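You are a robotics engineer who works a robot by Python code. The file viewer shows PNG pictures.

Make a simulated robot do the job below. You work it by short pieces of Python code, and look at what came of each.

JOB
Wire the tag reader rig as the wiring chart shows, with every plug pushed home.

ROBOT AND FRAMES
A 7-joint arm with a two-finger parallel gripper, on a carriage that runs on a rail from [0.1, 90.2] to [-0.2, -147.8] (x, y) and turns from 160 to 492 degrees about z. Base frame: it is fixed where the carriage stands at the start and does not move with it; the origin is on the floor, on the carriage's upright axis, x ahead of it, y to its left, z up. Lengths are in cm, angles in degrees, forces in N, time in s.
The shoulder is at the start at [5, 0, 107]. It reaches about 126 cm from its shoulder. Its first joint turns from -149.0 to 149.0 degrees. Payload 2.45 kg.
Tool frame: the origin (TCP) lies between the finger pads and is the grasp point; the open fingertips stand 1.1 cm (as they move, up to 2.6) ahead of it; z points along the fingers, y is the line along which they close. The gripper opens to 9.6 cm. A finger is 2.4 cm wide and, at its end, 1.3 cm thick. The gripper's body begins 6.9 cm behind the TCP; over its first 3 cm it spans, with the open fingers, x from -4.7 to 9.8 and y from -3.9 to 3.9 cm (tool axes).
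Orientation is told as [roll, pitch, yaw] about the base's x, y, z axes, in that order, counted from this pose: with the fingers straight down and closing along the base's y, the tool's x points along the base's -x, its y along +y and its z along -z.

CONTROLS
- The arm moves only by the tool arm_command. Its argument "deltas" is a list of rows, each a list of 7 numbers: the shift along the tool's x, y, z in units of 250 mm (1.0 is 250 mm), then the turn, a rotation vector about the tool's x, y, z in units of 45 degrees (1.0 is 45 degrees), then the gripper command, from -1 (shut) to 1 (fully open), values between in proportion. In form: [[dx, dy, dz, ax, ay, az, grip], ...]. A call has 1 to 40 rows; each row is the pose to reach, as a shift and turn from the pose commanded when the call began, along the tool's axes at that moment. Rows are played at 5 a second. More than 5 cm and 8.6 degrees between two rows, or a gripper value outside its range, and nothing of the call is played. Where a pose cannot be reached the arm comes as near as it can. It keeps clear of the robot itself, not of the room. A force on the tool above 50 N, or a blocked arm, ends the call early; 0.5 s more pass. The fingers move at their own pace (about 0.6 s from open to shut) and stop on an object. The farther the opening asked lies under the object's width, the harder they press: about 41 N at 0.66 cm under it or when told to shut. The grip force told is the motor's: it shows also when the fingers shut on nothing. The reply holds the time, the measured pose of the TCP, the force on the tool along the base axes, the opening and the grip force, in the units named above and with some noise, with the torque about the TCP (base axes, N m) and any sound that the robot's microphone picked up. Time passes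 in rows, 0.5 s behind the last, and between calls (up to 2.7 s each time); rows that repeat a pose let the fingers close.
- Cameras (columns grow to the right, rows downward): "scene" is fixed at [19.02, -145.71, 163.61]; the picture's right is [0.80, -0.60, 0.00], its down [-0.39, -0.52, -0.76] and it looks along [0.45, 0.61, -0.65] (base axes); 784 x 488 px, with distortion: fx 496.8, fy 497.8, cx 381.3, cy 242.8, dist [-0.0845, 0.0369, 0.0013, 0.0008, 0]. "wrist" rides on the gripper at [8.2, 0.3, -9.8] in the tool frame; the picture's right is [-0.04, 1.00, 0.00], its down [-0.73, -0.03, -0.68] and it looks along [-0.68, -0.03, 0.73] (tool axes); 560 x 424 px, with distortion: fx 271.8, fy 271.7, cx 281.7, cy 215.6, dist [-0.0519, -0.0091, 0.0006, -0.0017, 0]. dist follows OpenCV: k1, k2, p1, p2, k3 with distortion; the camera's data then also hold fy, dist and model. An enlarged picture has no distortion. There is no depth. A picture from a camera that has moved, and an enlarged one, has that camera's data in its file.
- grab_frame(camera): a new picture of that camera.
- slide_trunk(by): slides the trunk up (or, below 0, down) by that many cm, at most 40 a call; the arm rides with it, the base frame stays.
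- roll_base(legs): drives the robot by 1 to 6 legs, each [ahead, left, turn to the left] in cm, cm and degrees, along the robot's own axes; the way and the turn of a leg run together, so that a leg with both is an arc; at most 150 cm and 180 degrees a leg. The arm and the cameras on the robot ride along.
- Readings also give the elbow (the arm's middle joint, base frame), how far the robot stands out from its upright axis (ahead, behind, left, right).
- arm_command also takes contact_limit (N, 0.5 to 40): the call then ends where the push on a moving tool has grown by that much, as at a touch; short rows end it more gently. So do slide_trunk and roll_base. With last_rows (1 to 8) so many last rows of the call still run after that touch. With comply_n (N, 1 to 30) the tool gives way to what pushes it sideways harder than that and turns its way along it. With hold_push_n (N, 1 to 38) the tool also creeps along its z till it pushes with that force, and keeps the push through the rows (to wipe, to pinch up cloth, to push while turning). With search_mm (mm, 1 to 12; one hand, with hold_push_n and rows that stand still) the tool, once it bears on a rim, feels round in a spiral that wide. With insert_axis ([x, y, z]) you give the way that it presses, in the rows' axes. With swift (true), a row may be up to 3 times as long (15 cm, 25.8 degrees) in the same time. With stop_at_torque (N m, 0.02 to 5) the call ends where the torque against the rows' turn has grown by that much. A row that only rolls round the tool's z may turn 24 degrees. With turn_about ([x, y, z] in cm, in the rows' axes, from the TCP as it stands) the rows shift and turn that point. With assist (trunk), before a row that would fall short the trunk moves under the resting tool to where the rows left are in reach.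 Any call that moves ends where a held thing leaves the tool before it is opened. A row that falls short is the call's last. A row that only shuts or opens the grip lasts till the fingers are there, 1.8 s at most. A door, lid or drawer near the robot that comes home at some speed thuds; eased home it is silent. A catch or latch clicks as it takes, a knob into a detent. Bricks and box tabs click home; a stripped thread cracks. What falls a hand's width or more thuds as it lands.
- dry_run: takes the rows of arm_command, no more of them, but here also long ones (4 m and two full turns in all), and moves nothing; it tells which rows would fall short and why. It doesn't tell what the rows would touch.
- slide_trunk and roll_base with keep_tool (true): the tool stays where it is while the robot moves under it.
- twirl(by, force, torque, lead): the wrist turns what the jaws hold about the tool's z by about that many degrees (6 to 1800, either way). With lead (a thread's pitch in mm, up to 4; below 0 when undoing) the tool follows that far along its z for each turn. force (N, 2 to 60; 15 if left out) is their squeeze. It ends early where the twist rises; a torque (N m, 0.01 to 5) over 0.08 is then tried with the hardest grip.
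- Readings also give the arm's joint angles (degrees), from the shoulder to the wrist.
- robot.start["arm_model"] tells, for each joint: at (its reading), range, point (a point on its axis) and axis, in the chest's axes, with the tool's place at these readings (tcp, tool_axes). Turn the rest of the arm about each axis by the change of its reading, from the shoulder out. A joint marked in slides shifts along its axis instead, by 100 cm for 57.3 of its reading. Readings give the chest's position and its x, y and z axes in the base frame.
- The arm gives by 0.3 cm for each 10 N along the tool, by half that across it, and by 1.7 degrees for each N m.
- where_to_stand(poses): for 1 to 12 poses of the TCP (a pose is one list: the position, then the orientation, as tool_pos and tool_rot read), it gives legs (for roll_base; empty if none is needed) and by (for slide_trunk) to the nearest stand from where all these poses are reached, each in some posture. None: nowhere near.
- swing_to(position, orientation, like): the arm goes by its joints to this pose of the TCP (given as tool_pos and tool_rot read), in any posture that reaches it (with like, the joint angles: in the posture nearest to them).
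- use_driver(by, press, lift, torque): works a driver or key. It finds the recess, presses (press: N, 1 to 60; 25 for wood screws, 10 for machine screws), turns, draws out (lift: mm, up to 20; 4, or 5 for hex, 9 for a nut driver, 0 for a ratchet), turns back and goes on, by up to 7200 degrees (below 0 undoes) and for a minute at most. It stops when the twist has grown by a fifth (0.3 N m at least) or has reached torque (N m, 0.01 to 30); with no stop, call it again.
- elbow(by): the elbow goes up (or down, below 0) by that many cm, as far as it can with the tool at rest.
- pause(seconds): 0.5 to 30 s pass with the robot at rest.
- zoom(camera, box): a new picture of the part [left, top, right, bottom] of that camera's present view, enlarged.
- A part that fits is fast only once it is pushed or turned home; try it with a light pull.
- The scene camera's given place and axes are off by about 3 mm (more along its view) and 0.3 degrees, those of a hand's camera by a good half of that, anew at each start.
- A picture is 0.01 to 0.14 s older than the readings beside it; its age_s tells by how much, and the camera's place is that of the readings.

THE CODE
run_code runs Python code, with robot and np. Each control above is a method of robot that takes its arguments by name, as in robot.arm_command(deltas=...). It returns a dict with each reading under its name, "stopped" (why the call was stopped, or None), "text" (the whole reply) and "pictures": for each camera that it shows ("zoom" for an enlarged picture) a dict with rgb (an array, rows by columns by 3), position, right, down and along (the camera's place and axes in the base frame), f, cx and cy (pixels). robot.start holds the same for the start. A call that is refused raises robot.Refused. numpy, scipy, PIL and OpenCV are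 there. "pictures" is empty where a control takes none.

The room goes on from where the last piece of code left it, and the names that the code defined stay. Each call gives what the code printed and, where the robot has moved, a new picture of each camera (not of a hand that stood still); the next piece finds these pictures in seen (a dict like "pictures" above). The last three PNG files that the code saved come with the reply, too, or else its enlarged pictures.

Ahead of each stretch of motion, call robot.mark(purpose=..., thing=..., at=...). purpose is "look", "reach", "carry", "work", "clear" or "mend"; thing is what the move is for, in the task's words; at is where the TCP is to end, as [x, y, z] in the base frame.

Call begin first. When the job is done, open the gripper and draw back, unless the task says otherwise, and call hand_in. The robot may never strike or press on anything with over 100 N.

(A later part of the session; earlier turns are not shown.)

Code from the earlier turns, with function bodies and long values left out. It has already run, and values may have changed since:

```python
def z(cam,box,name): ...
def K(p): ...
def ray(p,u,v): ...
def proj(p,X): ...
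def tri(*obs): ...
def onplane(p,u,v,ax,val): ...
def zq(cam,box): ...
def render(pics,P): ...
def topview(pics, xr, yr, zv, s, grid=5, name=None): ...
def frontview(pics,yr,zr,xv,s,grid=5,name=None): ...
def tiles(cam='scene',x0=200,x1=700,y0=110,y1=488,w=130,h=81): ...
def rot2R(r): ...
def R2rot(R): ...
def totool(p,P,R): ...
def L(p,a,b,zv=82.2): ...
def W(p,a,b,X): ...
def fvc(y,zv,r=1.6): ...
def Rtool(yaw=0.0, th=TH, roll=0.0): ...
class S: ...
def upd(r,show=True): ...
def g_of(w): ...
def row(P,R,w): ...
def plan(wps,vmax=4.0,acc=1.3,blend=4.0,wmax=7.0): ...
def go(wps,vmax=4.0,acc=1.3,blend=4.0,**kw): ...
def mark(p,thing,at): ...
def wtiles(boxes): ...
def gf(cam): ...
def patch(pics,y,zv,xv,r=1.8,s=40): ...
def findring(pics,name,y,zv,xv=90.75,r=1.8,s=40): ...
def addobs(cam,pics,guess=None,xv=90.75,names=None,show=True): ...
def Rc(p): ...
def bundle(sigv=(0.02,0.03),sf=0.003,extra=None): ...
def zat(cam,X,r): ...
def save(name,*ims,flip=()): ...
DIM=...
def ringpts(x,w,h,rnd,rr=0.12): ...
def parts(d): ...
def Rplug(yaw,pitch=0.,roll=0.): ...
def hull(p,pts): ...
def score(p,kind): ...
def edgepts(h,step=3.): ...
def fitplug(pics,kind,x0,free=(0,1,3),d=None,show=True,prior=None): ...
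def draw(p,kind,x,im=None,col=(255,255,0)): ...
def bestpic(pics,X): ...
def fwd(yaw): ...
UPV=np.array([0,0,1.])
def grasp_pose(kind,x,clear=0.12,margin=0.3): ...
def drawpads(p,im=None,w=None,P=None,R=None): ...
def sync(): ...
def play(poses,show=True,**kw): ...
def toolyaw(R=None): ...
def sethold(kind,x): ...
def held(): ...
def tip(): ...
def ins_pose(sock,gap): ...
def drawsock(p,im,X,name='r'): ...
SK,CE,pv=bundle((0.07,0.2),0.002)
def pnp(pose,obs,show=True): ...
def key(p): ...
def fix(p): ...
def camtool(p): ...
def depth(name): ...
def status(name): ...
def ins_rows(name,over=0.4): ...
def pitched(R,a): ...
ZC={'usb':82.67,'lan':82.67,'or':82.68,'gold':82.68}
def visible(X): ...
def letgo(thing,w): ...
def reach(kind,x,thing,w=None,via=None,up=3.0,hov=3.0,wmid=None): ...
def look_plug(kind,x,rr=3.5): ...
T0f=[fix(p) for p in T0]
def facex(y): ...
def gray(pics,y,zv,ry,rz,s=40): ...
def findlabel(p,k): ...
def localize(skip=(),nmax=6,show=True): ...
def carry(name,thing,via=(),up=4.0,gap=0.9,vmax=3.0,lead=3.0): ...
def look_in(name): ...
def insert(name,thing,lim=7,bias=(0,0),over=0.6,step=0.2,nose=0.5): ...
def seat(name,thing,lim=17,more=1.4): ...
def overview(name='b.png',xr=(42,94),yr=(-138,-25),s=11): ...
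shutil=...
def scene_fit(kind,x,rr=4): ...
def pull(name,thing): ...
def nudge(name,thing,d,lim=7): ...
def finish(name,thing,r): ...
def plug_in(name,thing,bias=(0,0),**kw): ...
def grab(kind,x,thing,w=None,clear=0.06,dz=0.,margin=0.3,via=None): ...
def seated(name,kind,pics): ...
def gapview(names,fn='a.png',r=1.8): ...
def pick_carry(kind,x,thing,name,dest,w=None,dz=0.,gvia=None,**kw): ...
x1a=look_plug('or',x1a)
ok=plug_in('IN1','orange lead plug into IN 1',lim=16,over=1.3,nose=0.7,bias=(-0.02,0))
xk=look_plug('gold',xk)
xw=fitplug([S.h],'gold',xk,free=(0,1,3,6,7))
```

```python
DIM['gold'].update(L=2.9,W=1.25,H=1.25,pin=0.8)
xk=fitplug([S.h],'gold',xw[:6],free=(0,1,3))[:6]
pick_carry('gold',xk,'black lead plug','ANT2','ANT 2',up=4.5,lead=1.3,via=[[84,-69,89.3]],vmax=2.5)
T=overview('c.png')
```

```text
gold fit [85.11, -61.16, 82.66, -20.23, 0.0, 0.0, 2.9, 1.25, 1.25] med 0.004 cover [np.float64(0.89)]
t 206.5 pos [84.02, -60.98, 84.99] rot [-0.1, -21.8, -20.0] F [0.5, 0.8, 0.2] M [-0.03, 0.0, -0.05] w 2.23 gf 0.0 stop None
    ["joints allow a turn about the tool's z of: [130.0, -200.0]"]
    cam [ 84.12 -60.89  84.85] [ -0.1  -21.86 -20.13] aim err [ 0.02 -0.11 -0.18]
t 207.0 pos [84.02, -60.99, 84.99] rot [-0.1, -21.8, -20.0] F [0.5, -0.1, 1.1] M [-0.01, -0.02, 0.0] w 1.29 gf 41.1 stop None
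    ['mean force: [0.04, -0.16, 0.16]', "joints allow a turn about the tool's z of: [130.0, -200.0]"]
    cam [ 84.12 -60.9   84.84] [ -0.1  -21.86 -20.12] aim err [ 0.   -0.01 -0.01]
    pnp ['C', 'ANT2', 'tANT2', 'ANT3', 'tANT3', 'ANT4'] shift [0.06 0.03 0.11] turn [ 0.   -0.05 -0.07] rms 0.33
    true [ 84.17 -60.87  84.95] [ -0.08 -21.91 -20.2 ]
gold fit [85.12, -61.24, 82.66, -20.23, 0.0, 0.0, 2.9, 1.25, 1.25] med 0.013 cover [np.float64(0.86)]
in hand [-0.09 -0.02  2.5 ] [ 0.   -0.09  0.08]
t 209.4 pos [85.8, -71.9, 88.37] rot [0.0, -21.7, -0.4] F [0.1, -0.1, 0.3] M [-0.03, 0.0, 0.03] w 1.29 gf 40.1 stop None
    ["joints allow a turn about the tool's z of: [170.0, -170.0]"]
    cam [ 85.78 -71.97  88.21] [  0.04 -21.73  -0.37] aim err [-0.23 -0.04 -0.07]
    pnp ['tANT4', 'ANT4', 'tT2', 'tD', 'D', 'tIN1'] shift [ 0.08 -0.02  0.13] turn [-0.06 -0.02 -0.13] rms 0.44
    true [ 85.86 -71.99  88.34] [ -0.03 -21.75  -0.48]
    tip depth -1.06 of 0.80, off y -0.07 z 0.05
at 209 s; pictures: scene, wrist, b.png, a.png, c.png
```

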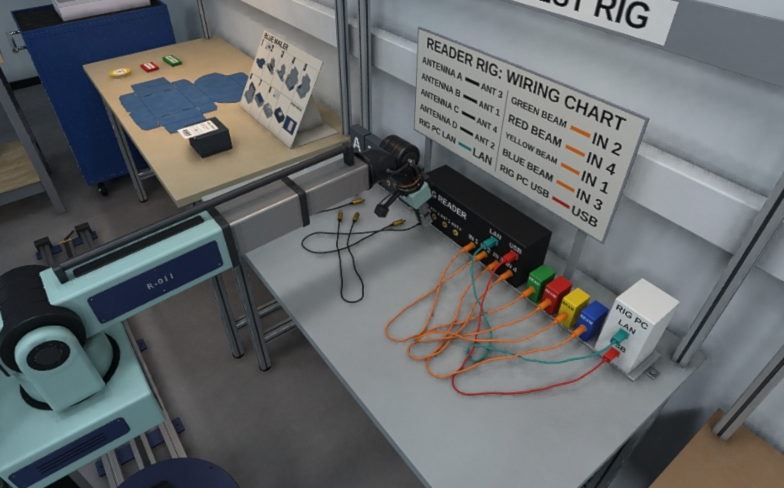

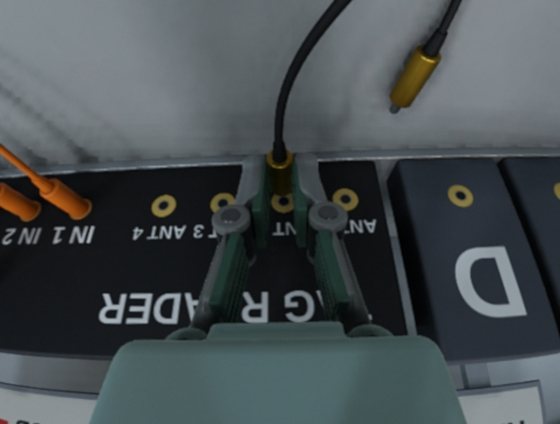

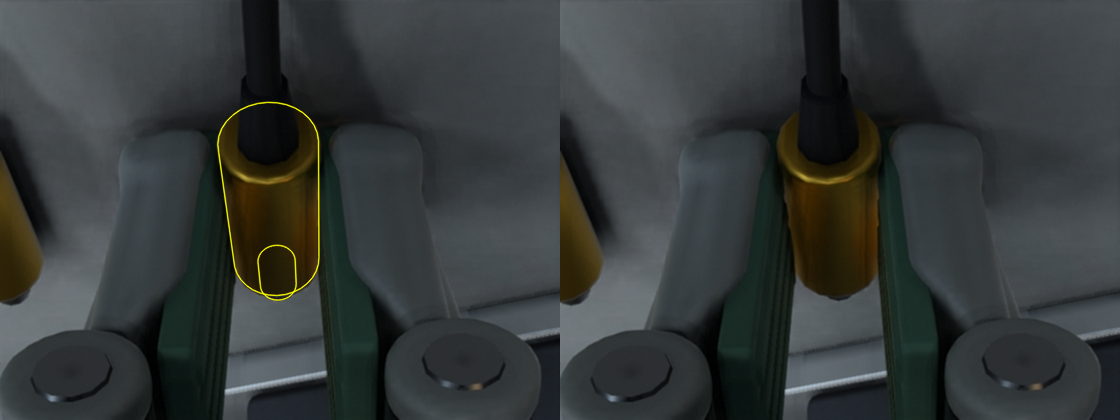

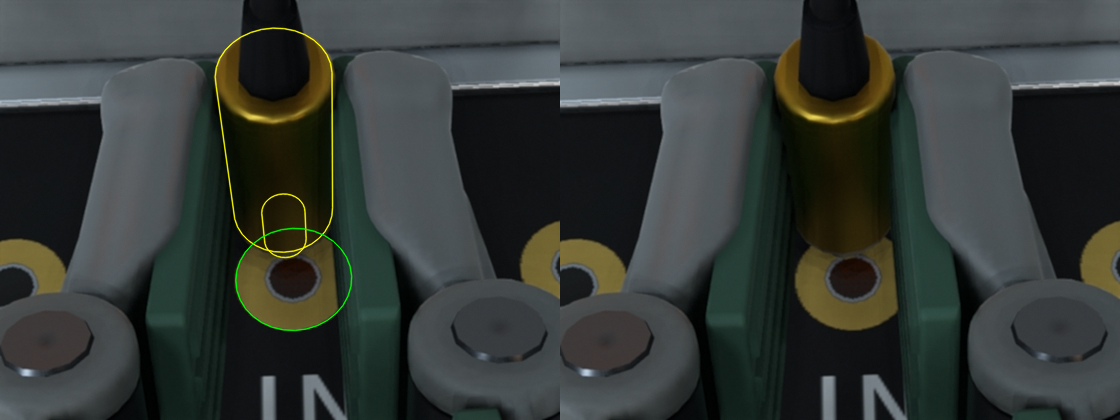

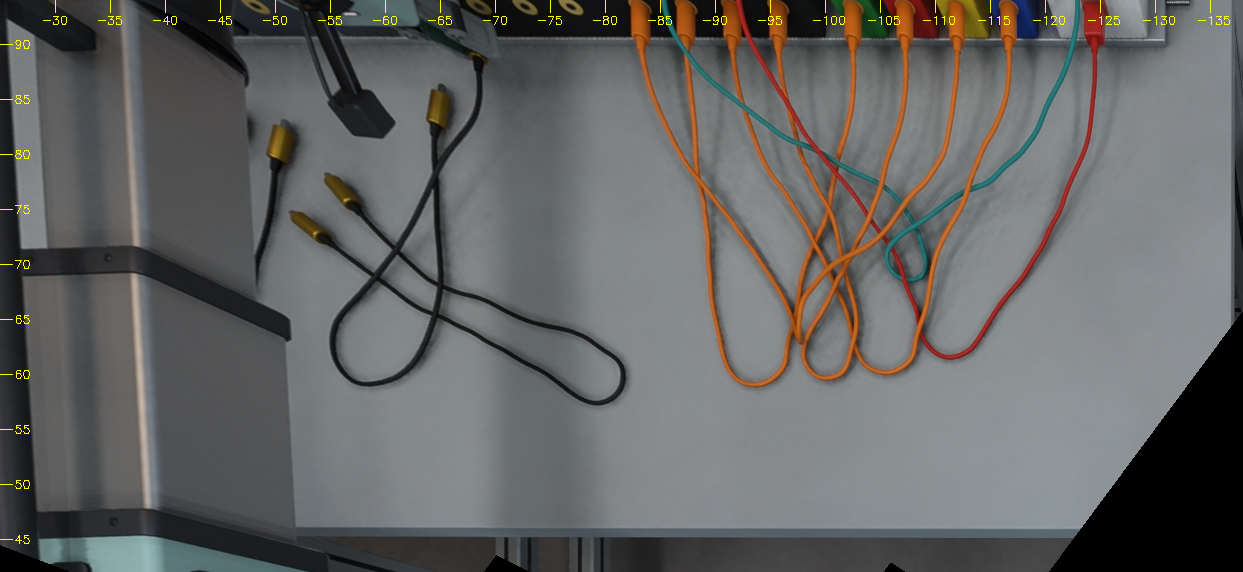

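```python
ok=plug_in('ANT2','black lead plug into ANT 2')
print('TCP to face',SK['ANT2'][0]-S.P[0])
if ok: letgo('black lead plug',2.1)
T=overview('c.png')
```

```text
t 211.9 pos [87.27, -72.08, 88.28] rot [0.2, -21.6, 0.2] F [0.9, 0.1, -0.1] M [0.02, 0.01, 0.02] w 1.29 gf 41.1 stop stopped in row 10: the force on the tool changed by as much as was asked; the commanded pose now lies on the row's line, as far along as the tool got
    ["joints allow a turn about the tool's z of: [170.0, -170.0]", "stopped in row 10: the force on the tool changed by as much as was asked; the commanded pose now lies on the row's line, as far along as the tool got"]
    cam [ 87.23 -71.93  88.16] [  0.1  -21.69   0.22] aim err [-1.08  0.03 -0.14]
    pnp ['tANT4', 'ANT4', 'tT2', 'tD', 'D', 'tIN1'] shift [ 0.13 -0.04  0.09] turn [ 0.01  0.04 -0.15] rms 0.49
    true [ 87.36 -71.97  88.26] [  0.11 -21.65   0.06]
    tip depth 0.44 of 0.80, off y -0.01 z -0.05
t 213.8 pos [87.77, -71.94, 88.21] rot [0.3, -22.1, 0.1] F [-3.0, -0.2, 1.8] M [0.01, 0.04, 0.01] w 1.29 gf 40.7 stop stopped in row 7: the force on the tool changed by as much as was asked; the commanded pose now lies on the row's line, as far along as the tool got
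    ["joints allow a turn about the tool's z of: [170.0, -170.0]", 'heard: snap', "stopped in row 7: the force on the tool changed by as much as was asked; the commanded pose now lies on the row's line, as far along as the tool got"]
    cam [ 87.74 -71.96  88.12] [  0.19 -22.17   0.16] aim err [-1.37  0.01 -0.14]
    pnp ['tANT4', 'ANT4', 'tT2', 'D', 'tD', 'tIN1'] shift [ 0.05 -0.    0.12] turn [ 0.01  0.03 -0.14] rms 0.47
    true [ 87.79 -71.97  88.24] [  0.21 -22.14   0.02]
    tip depth 0.89 of 0.80, off y -0.01 z -0.03
t 214.7 pos [87.72, -71.92, 88.16] rot [0.0, -23.1, 0.1] F [4.5, -1.2, 2.4] M [-0.02, -0.17, -0.01] w 1.29 gf 40.6 stop None
    ['mean force: [4.34, -1.07, 2.48]', "joints allow a turn about the tool's z of: [170.0, -170.0]"]
    cam [ 87.74 -71.78  88.12] [ -0.   -23.15   0.17] aim err [ 0.27  0.19 -0.02]
    pnp ['tANT4', 'ANT4', 'tT2', 'D', 'tD', 'tIN1'] shift [-0.   -0.17  0.06] turn [-0.1  -0.   -0.17] rms 0.42
    true [ 87.74 -71.95  88.19] [ -0.12 -23.15   0.04]
    tip depth 0.88 of 0.80, off y -0.00 z -0.03
    pull: moved 0.01 HOLDS
TCP to face 2.4344596327679255
t 215.7 pos [87.69, -71.87, 88.15] rot [0.0, -23.1, 0.1] F [-0.1, 0.0, 0.2] M [0.0, 0.03, 0.0] w 2.02 gf 0.1 stop None
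    ['mean force: [0.3, -0.52, 0.21]', "joints allow a turn about the tool's z of: [170.0, -170.0]"]
    cam [ 87.73 -71.77  88.12] [ -0.01 -23.18   0.14] aim err [-0.01  0.17 -0.07]
at 216 s; pictures: scene, wrist, a.png, c.png
```

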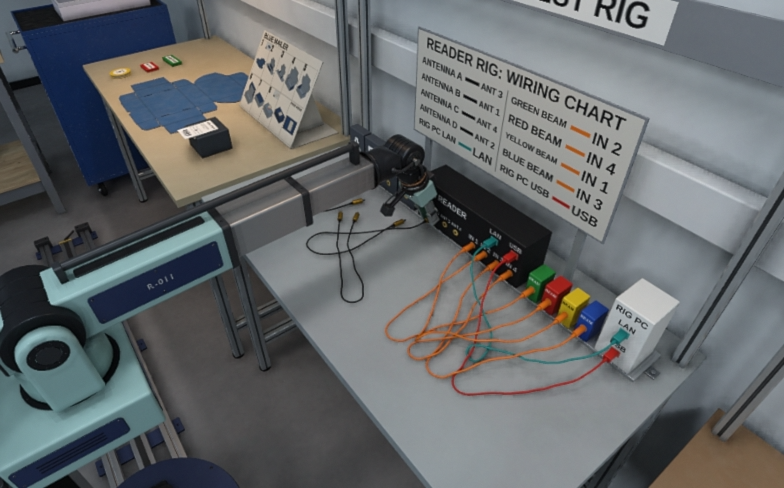

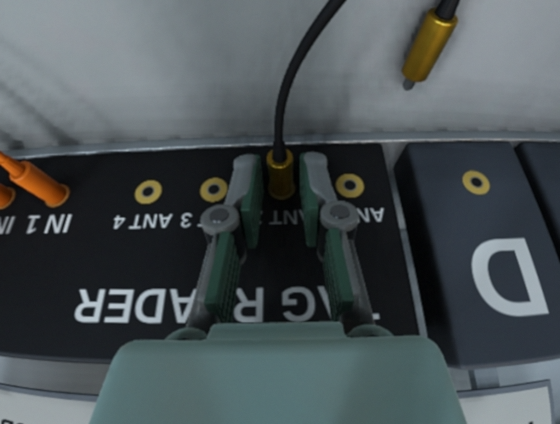

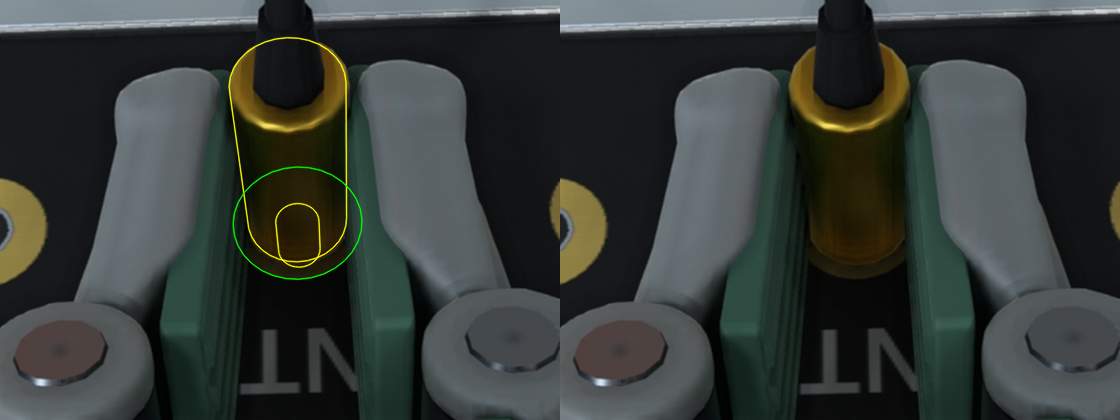

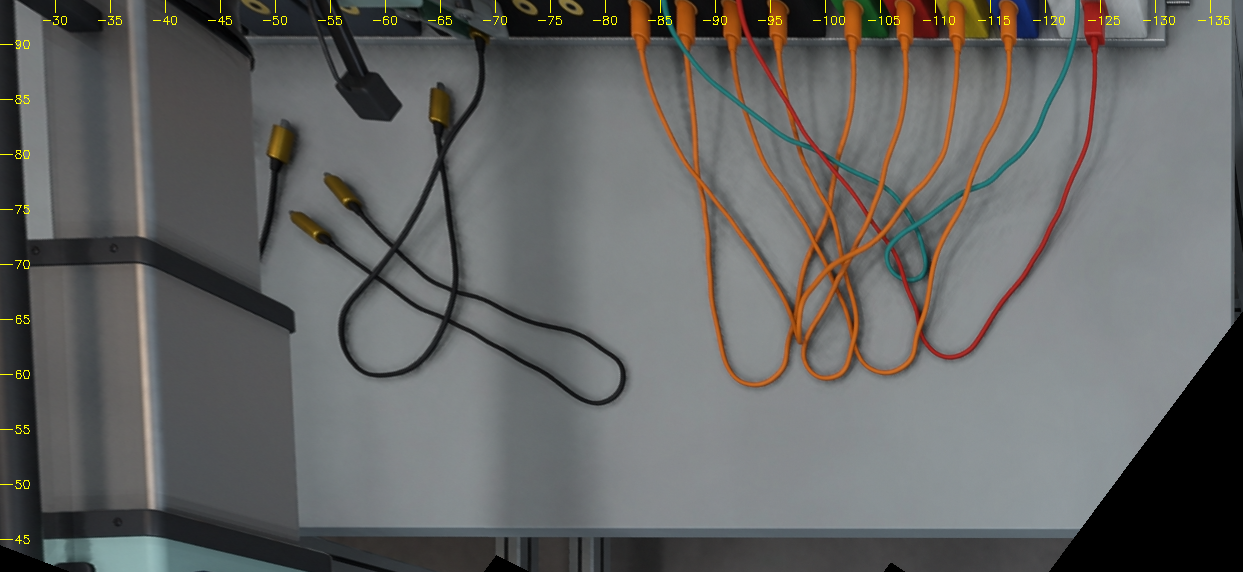

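```python
x4=scene_fit('gold',[73.1,-53.3,50]);x4b_=scene_fit('gold',[76.3,-56.3,42])
reach('gold',x4,'black lead plug',w=2.3,via=[[79,-61,91]])
x4=look_plug('gold',x4);xw=fitplug([S.h],'gold',x4,free=(0,1,2,3,4))
```

```text
gold fit [73.11, -53.63, 82.66, 50.92, 0.0, 0.0, 2.9, 1.25, 1.25] med 0.007 cover [np.float64(0.9)]
gold fit [76.28, -56.49, 82.66, 40.74, 0.0, 0.0, 2.9, 1.25, 1.25] med 0.006 cover [np.float64(0.9)]
t 219.0 pos [72.16, -54.75, 88.27] rot [0.3, -21.7, 50.7] F [-0.3, -1.0, -0.2] M [0.0, 0.03, 0.02] w 2.24 gf 0.0 stop None
    ["joints allow a turn about the tool's z of: [210.0, -130.0]"]
    cam [ 72.02 -54.71  88.2 ] [  0.13 -21.61  50.79] aim err [-0.5  -0.36  0.17]
    pnp ['tC', 'C', 'tD', 'D'] shift [ 0.21 -0.15  0.05] turn [ 0.03 -0.08 -0.14] rms 0.50
    true [ 72.23 -54.86  88.25] [  0.08 -21.69  50.67]
gold fit [73.08, -53.58, 82.66, 51.07, 0.0, 0.0, 2.9, 1.25, 1.25] med 0.006 cover [np.float64(0.9)]
gold fit [73.13, -53.53, 82.6, 51.09, 0.0, 0.0, 2.9, 1.25, 1.25] med 0.004 cover [np.float64(0.9)]
gold fit [73.16, -53.49, 82.55, 51.31, 0.82, 0.0, 2.9, 1.25, 1.25] med 0.004 cover [np.float64(0.91)]
at 219 s; pictures: scene, wrist, c.png, a.png
```

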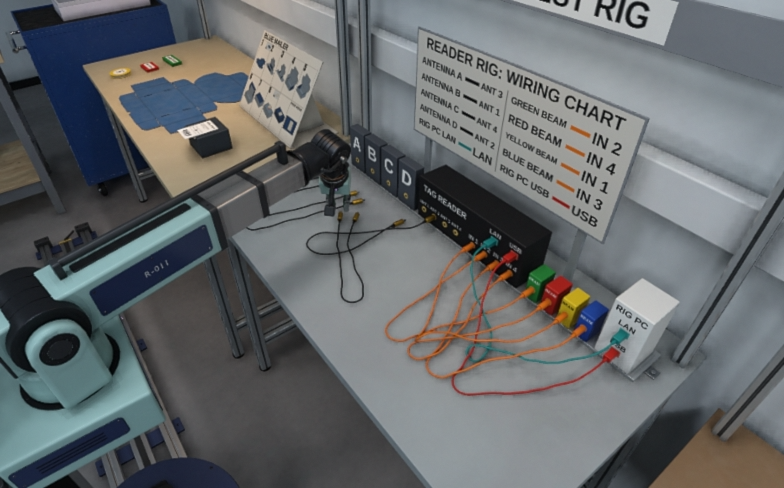

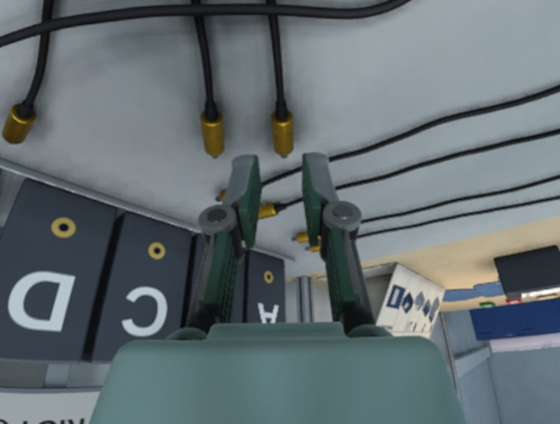

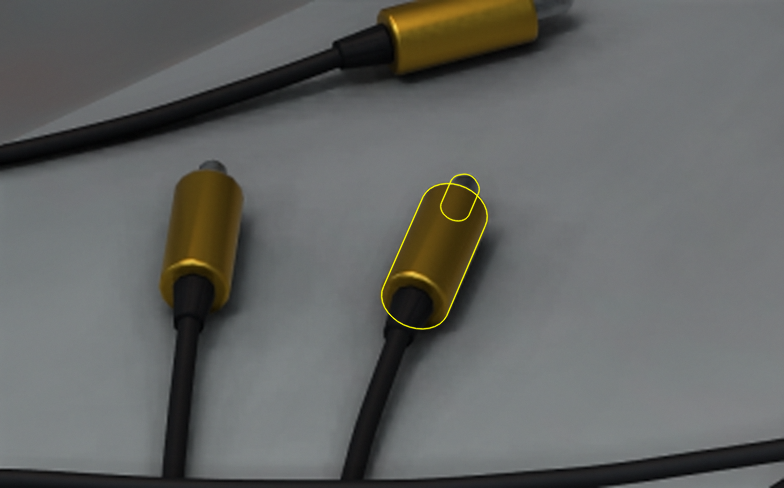

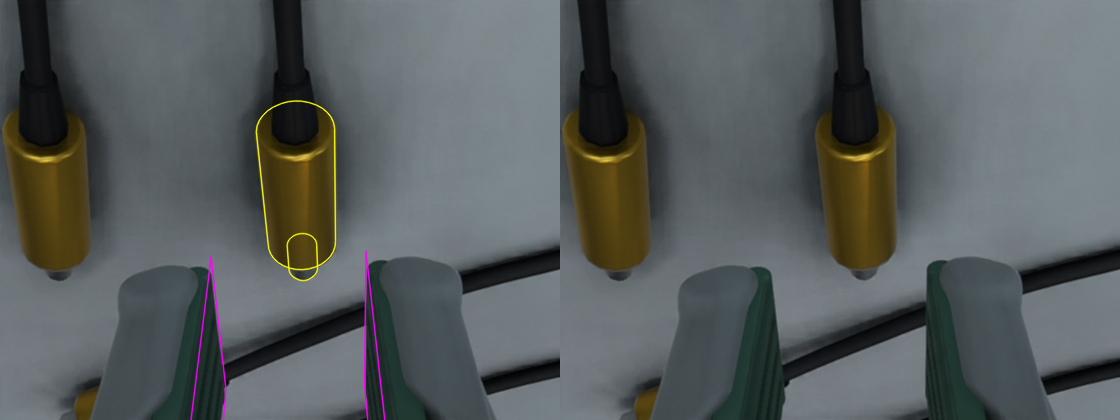

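```python
x4[2]=82.64
xg=grab('gold',x4,'black lead plug',margin=0.45)
if xg is not None and abs(S.last['gripper_width']-1.27)<0.12:
    shutil.copy('a.png','b.png')
    wps=[(S.P+UPV*3,S.R,0),(np.array([60,-54.5,89.]),Rtool(55),0),(np.array([58.5,-65,92.5]),Rtool(42),0)]
    ps=plan(wps,vmax=2.5,acc=0.7,blend=4);print(robot.dry_run(deltas=[row(*p) for p in ps])['text'])
    mark('carry','black lead plug to ANT 4, round the other lead',wps[-1][0]);play(ps)
    T=overview('c.png')
```

```text
t 221.2 pos [72.55, -53.97, 85.09] rot [0.4, -22.1, 51.2] F [0.2, -0.8, -1.2] M [0.0, -0.01, -0.02] w 2.24 gf 0.1 stop None
    ["joints allow a turn about the tool's z of: [210.0, -130.0]"]
    cam [ 72.44 -54.05  84.94] [  0.19 -22.03  51.23] aim err [ 0.04  0.38 -0.09]
t 221.9 pos [72.4, -54.14, 85.04] rot [0.4, -22.1, 51.2] F [-0.1, 0.4, -0.5] M [0.02, 0.03, -0.02] w 1.29 gf 41.3 stop None
    ['mean force: [-0.2, 0.32, 0.03]', "joints allow a turn about the tool's z of: [210.0, -130.0]"]
    cam [ 72.4  -54.19  84.98] [  0.25 -22.1   51.22] aim err [-0.04 -0.14  0.04]
    pnp ['C', 'D'] shift [ 0.17 -0.09  0.07] turn [-0.04 -0.07 -0.1 ] rms 0.34
    true [ 72.57 -54.27  85.05] [  0.16 -22.11  51.15]
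gold fit [73.1, -53.63, 82.64, 51.21, 0.0, 0.0, 2.9, 1.25, 1.25] med 0.012 cover [np.float64(0.86)]
in hand [ 0.13 -0.01  2.55] [ 0.    0.11 -0.15]
every row is in reach
t 225.1 pos [58.16, -64.7, 92.55] rot [0.1, -21.9, 42.3] F [-0.7, 0.8, -0.9] M [0.02, -0.02, 0.03] w 1.29 gf 40.7 stop None
    ["joints allow a turn about the tool's z of: [210.0, -130.0]"]
    cam [ 58.38 -64.69  92.58] [  0.06 -21.86  42.12] aim err [-0.12  0.31  0.08]
at 225 s; pictures: scene, wrist, a.png, b.png, c.png
```

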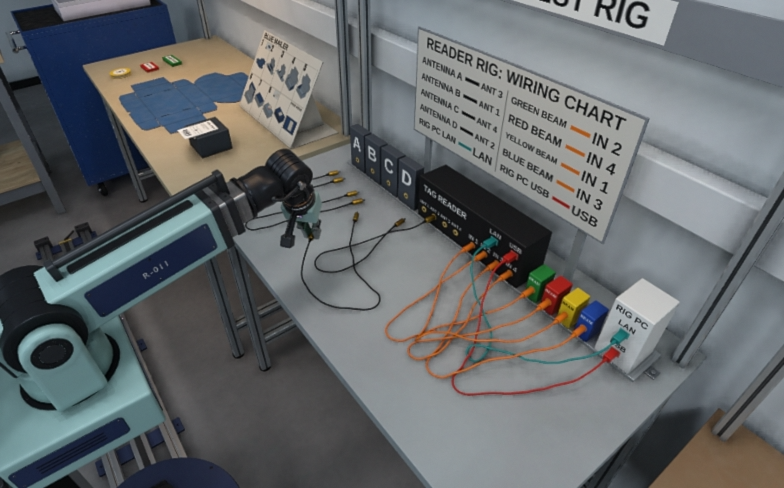

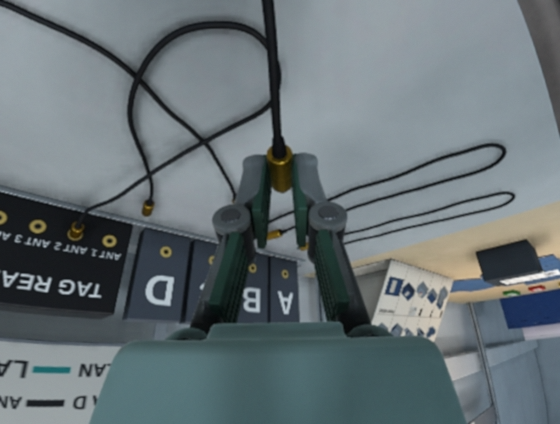

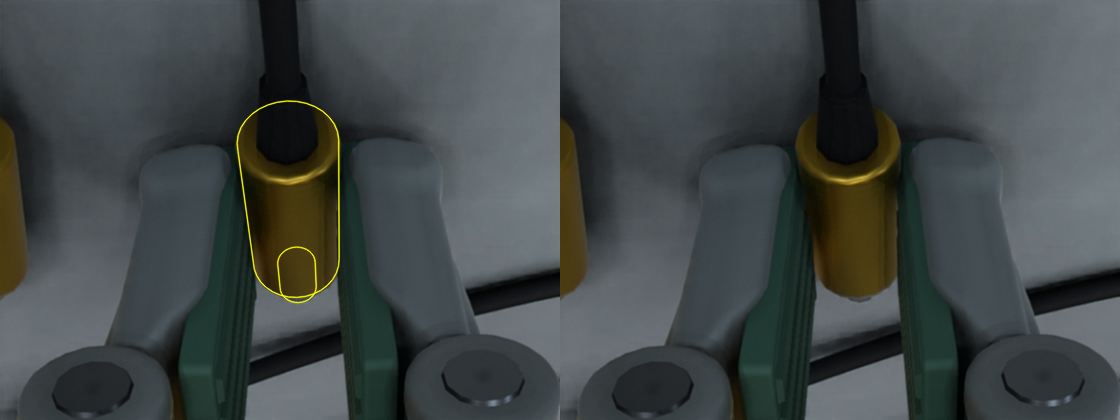

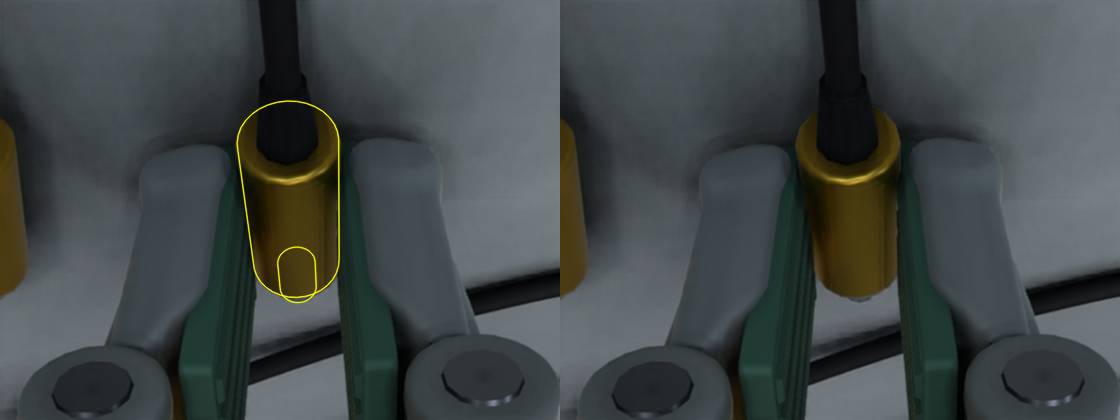

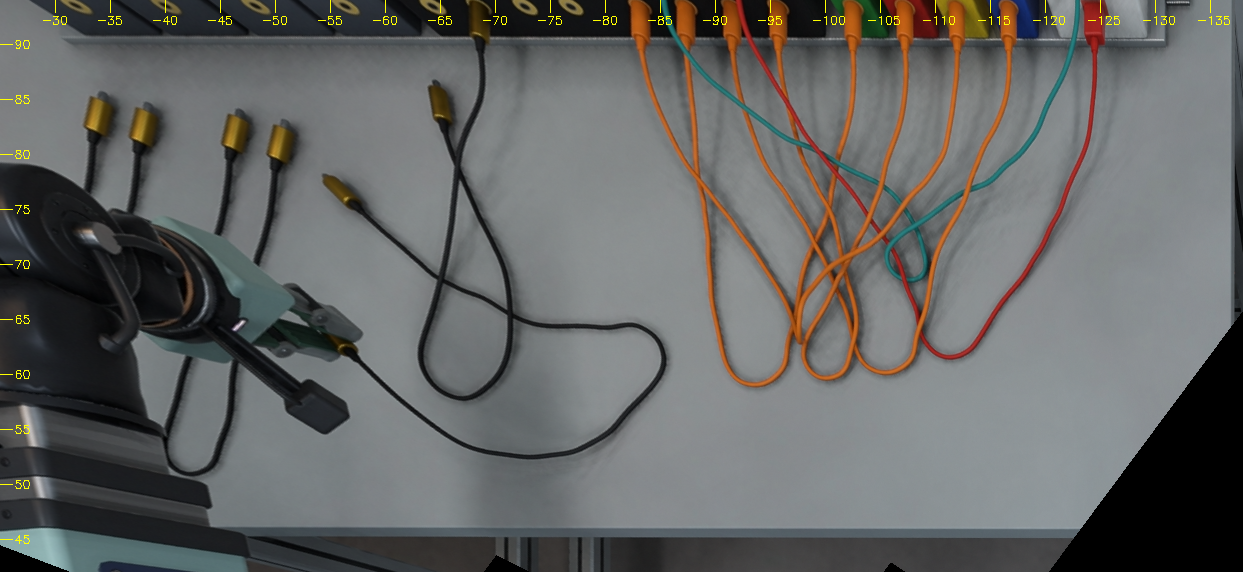

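```python
P1,R1=ins_pose(SK['ANT4'],0.9);P2,_=ins_pose(SK['ANT4'],3.9);mark('carry','black lead plug to ANT 4',P1)
go([(np.array([66,-78,93.]),Rtool(18),0),(P2+[0,0,0.3],R1,0),(P1,R1,0)],vmax=3,acc=0.7,blend=4)
localize(skip=['ANT4']);look_in('ANT4');T=overview('c.png')
```

```text
t 228.9 pos [86.07, -79.99, 87.98] rot [0.3, -21.8, -0.3] F [0.2, -0.2, -0.2] M [0.02, 0.0, -0.02] w 1.29 gf 40.8 stop None
    ["joints allow a turn about the tool's z of: [170.0, -160.0]"]
    cam [ 86.01 -80.13  87.98] [  0.21 -21.72  -0.21] aim err [-0.15 -0.19 -0.43]
    pnp ['tIN1', 'tANT2', 'tIN2', 'tT0', 'tANT1', 'ANT1'] shift [ 0.07 -0.04  0.11] turn [ 0.05 -0.02 -0.08] rms 0.28
    true [ 86.08 -80.16  88.09] [  0.26 -21.74  -0.31]
    tip depth -1.00 of 0.80, off y -0.22 z -0.33
at 229 s; pictures: scene, wrist, a.png, c.png
```

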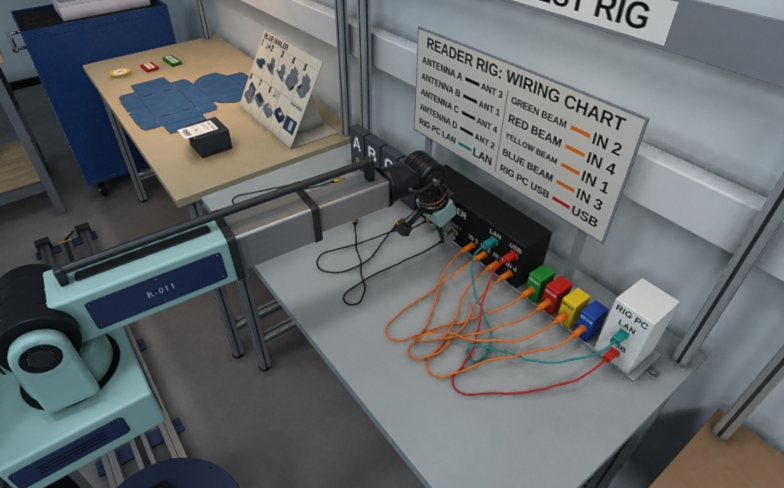

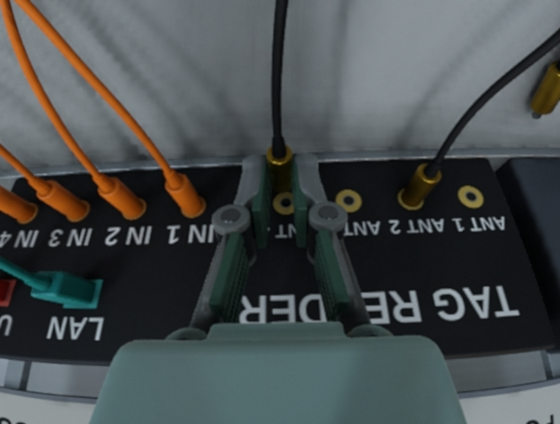

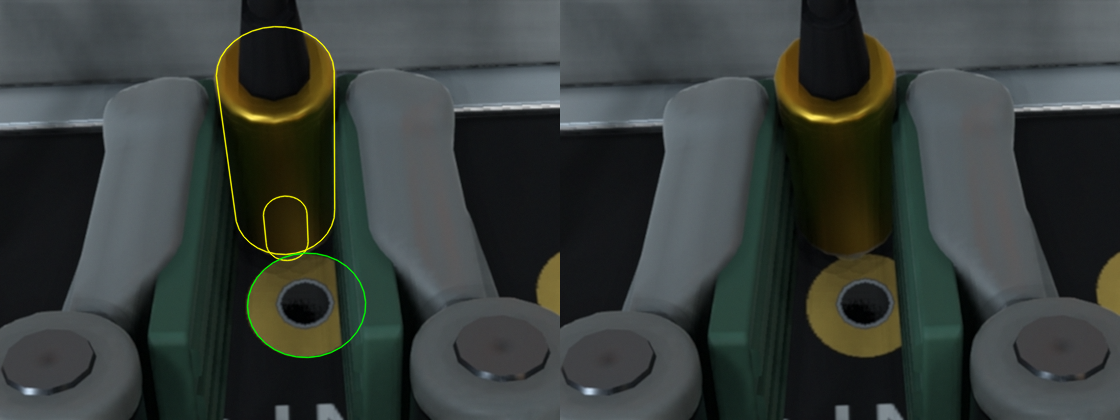

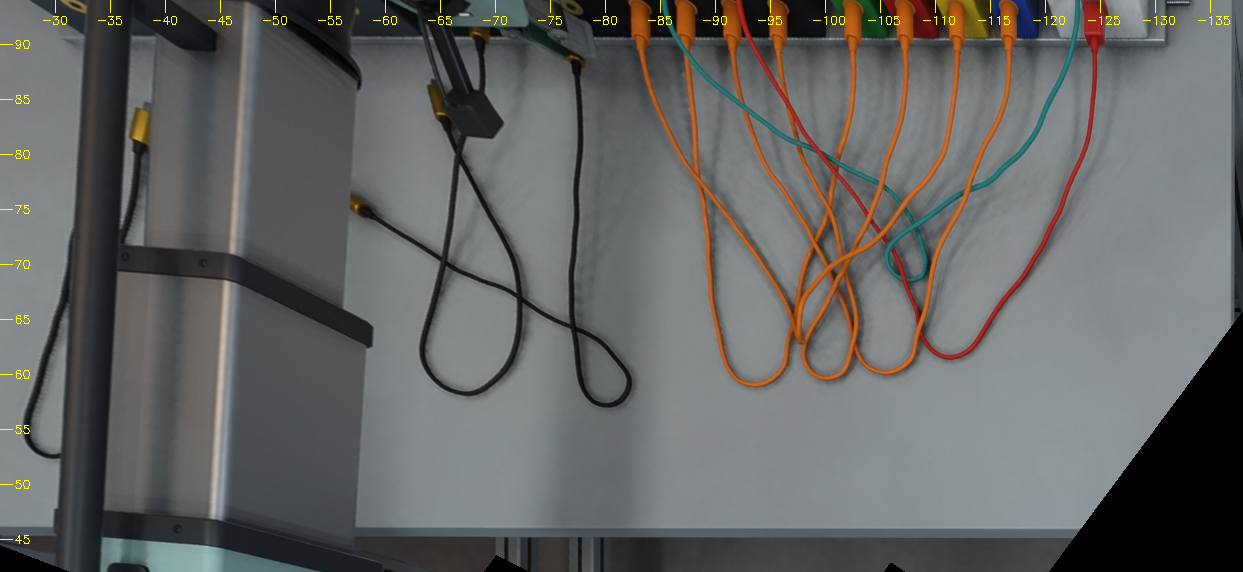

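```python
GAIN=0.8
ok=plug_in('ANT4','black lead plug into ANT 4',bias=(-0.02,0),nose=0.2)
print('TCP to face',SK['ANT4'][0]-S.P[0])
```

```text
t 231.5 pos [87.33, -79.93, 88.54] rot [-0.1, -22.0, 0.0] F [1.5, 1.3, 0.0] M [0.01, -0.03, -0.03] w 1.29 gf 41.1 stop stopped in row 10: the force on the tool changed by as much as was asked; the commanded pose now lies on the row's line, as far along as the tool got
    ["joints allow a turn about the tool's z of: [170.0, -160.0]", "stopped in row 10: the force on the tool changed by as much as was asked; the commanded pose now lies on the row's line, as far along as the tool got"]
    cam [ 87.54 -79.84  88.66] [ -0.04 -21.98  -0.08] aim err [-0.92  0.17  0.32]
    pnp ['tIN1', 'tT1', 'tANT2', 'tIN2', 'tT0', 'tANT1'] shift [-0.03 -0.12 -0.11] turn [-0.01  0.07 -0.12] rms 0.29
    true [ 87.51 -79.97  88.55] [ -0.06 -21.91  -0.2 ]
    tip depth 0.43 of 0.80, off y -0.03 z 0.13
t 233.3 pos [87.74, -79.91, 88.51] rot [0.2, -22.8, -0.1] F [-2.7, -1.0, 0.6] M [-0.02, 0.01, -0.04] w 1.29 gf 41.0 stop stopped in row 7: the force on the tool changed by as much as was asked; the commanded pose now lies on the row's line, as far along as the tool got
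    ["joints allow a turn about the tool's z of: [170.0, -160.0]", 'heard: snap', "stopped in row 7: the force on the tool changed by as much as was asked; the commanded pose now lies on the row's line, as far along as the tool got"]
    cam [ 87.8  -79.91  88.35] [  0.01 -22.8   -0.17] aim err [-1.45  0.06 -0.19]
    pnp ['tIN1', 'tT1', 'tANT2', 'tIN2', 'tT0', 'tANT1'] shift [ 0.05 -0.05  0.13] turn [ 0.07  0.03 -0.09] rms 0.27
    true [ 87.85 -79.97  88.48] [  0.08 -22.76  -0.29]
    tip depth 0.82 of 0.80, off y -0.03 z 0.11
t 234.2 pos [87.72, -79.91, 88.49] rot [0.2, -23.3, -0.3] F [3.1, -0.5, 2.1] M [0.05, -0.16, 0.02] w 1.29 gf 40.6 stop None
    ['mean force: [2.49, -0.43, 1.95]', "joints allow a turn about the tool's z of: [170.0, -160.0]"]
    cam [ 87.81 -80.03  88.44] [  0.2  -23.3   -0.29] aim err [ 0.26 -0.07  0.05]
    pnp ['tIN1', 'tT1', 'tANT2', 'tIN2', 'tT0', 'tANT1'] shift [0.02 0.06 0.02] turn [-0.05  0.07 -0.03] rms 0.35
    true [ 87.83 -79.97  88.46] [  0.14 -23.23  -0.3 ]
    tip depth 0.82 of 0.80, off y -0.03 z 0.12
    pull: moved 0.00 HOLDS
TCP to face 2.3137733692692137
at 234 s; pictures: scene, wrist, a.png
```

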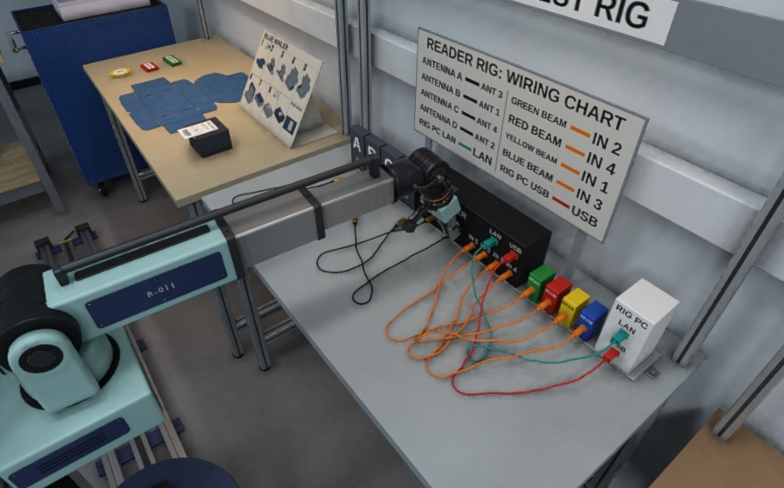

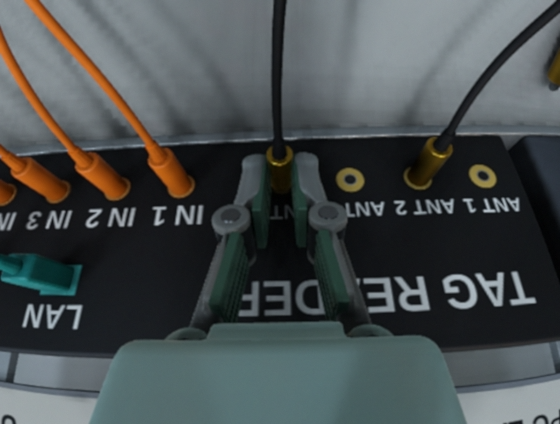

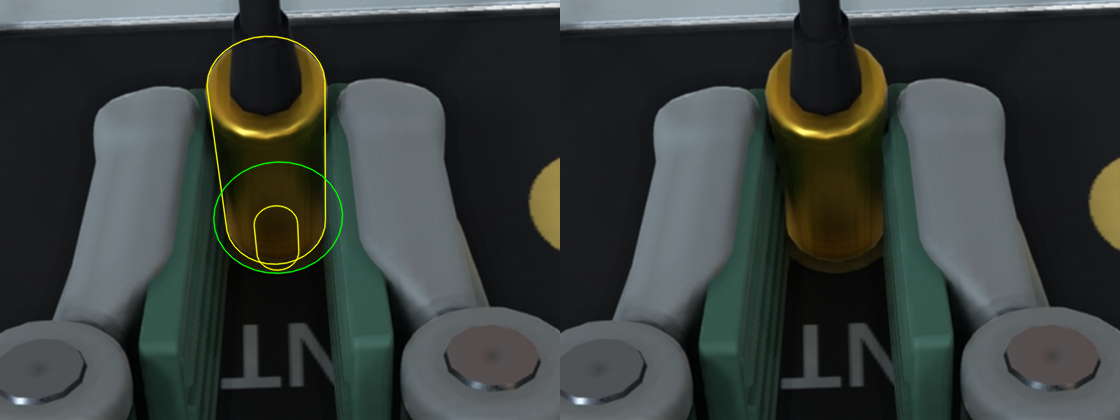

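```python
GAIN=0.75
letgo('black lead plug',2.1)
x3=np.array([83.7,-65.2,82.66,15,0,0]);p=zat('wrist',x3[:3],3) if False else None
x3=fitplug([T[0]],'gold',x3,free=(0,1,3))[:6]
reach('gold',x3,'black lead plug',w=2.3,via=[[84.5,-73,91.2]])
x3=look_plug('gold',x3);gapview(['ANT4','IN1','Y'],'b.png')
```

```text
t 234.8 pos [87.58, -79.99, 88.27] rot [0.2, -23.3, -0.2] F [0.9, 0.0, -0.2] M [0.02, 0.02, -0.02] w 2.04 gf 0.0 stop None
    ['mean force: [1.34, -0.22, 0.89]', "joints allow a turn about the tool's z of: [170.0, -160.0]"]
    cam [ 87.67 -79.91  88.36] [  0.24 -23.31  -0.32] aim err [-0.16  0.06 -0.1 ]
gold fit [84.31, -65.33, 82.66, 17.29, 0.0, 0.0, 2.9, 1.25, 1.25] med 0.018 cover [np.float64(0.45)]
t 237.1 pos [83.45, -65.73, 88.07] rot [-0.1, -21.5, 17.3] F [-0.2, -0.5, 0.1] M [-0.04, -0.01, 0.01] w 2.29 gf 0.0 stop None
    ["joints allow a turn about the tool's z of: [180.0, -160.0]"]
    cam [ 83.42 -65.58  87.92] [ -0.24 -21.58  17.42] aim err [ 0.01  0.03 -0.11]
    pnp ['tANT2', 'tANT3', 'ANT3', 'C', 'tC', 'B'] shift [ 0.11 -0.13  0.13] turn [ 0.01 -0.   -0.1 ] rms 0.46
    true [ 83.53 -65.71  88.05] [ -0.23 -21.58  17.32]
gold fit [84.31, -65.33, 82.66, 16.4, 0.0, 0.0, 2.9, 1.25, 1.25] med 0.012 cover [np.float64(0.91)]
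gold fit [84.36, -65.32, 82.61, 15.78, 0.0, 0.0, 2.9, 1.25, 1.25] med 0.004 cover [np.float64(0.92)]
at 237 s; pictures: scene, wrist, a.png, b.png
```

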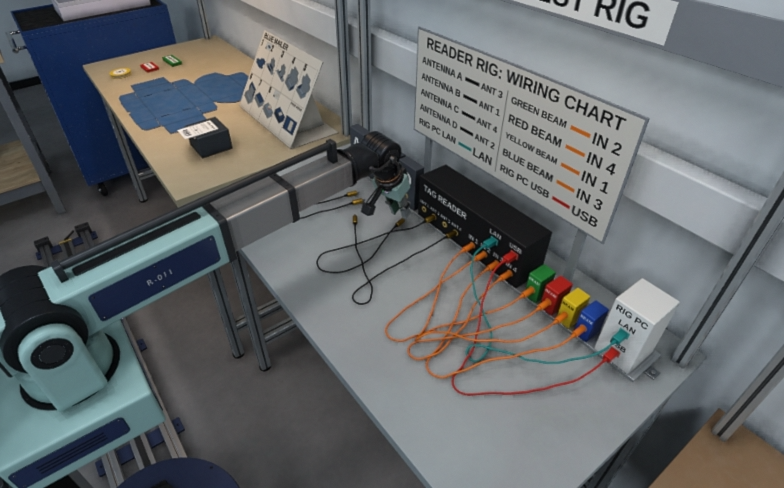

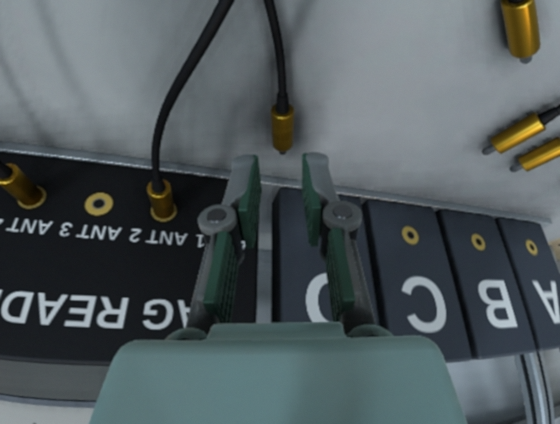

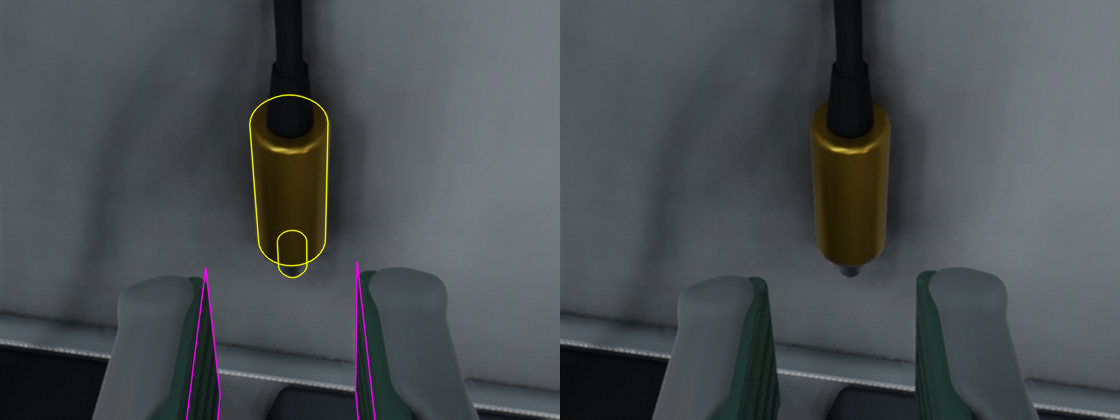

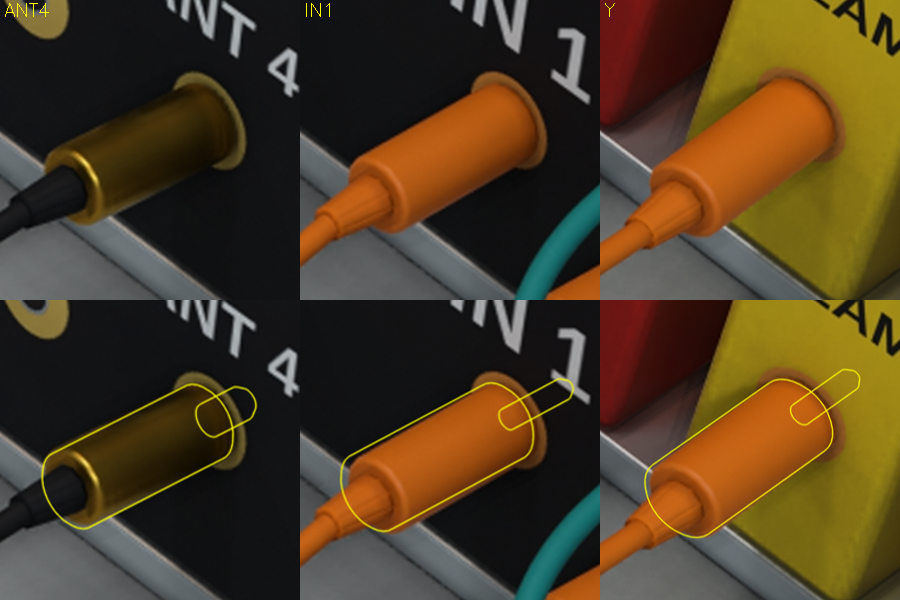

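```python
ZC['gold']=82.64;x3[2]=82.64
def pick_carry(kind,x,thing,name,dest,w=None,dz=0.,gvia=None,**kw):
    xg=grab(kind,x,thing,w=w,dz=dz,margin=0.5,via=gvia)
    if xg is None or abs(S.last['gripper_width']-DIM[kind]['W'])>0.15 or abs(S.pc[1])>0.1: print('CHECK GRIP');return False
    shutil.copy('a.png','b.png');carry(name,thing+' to '+dest,**kw);return True
pick_carry('gold',x3,'black lead plug','D','ANTENNA D',up=3.0,lead=1.3,vmax=2.0)
```

```text
t 238.9 pos [82.97, -65.47, 85.16] rot [0.1, -22.0, 16.1] F [0.4, -0.1, -0.7] M [-0.01, 0.02, 0.0] w 2.29 gf 0.0 stop None
    ["joints allow a turn about the tool's z of: [180.0, -160.0]"]
    cam [ 83.19 -65.52  85.05] [  0.05 -21.98  16.23] aim err [-0.04  0.13  0.02]
t 239.7 pos [82.97, -65.47, 85.15] rot [0.1, -22.0, 16.1] F [-0.6, 0.4, -1.3] M [-0.02, -0.01, -0.05] w 1.28 gf 40.8 stop None
    ['mean force: [-0.1, 0.02, -0.18]', "joints allow a turn about the tool's z of: [180.0, -160.0]"]
    cam [ 83.19 -65.52  85.04] [  0.05 -21.98  16.23] aim err [ 0.   -0.   -0.01]
    pnp ['tANT2', 'ANT3', 'tANT3', 'C', 'B'] shift [-0.04 -0.1   0.06] turn [ 0.08 -0.04 -0.04] rms 0.31
    true [ 83.14 -65.62  85.1 ] [  0.12 -22.04  16.17]
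gold fit [84.36, -65.3, 82.64, 16.21, 0.0, 0.0, 2.9, 1.25, 1.25] med 0.013 cover [np.float64(0.86)]
in hand [-0.24 -0.04  2.75] [ 0.    0.04 -0.11]
t 241.9 pos [85.57, -60.05, 88.49] rot [0.1, -22.0, 0.0] F [0.2, 0.2, 0.6] M [0.0, 0.01, 0.01] w 1.28 gf 40.6 stop None
    ["joints allow a turn about the tool's z of: [160.0, -180.0]"]
    cam [ 85.73 -60.21  88.29] [  0.1  -21.93   0.  ] aim err [-0.08  0.09 -0.17]
    pnp ['tANT1', 'tC', 'C', 'ANT1', 'tT0', 'tANT2'] shift [0.01 0.1  0.09] turn [ 0.01 -0.01 -0.1 ] rms 0.42
    true [ 85.75 -60.11  88.38] [  0.11 -21.94  -0.11]
    tip depth -0.97 of 0.80, off y 0.20 z -0.08
at 242 s; pictures: scene, wrist, b.png, a.png
```

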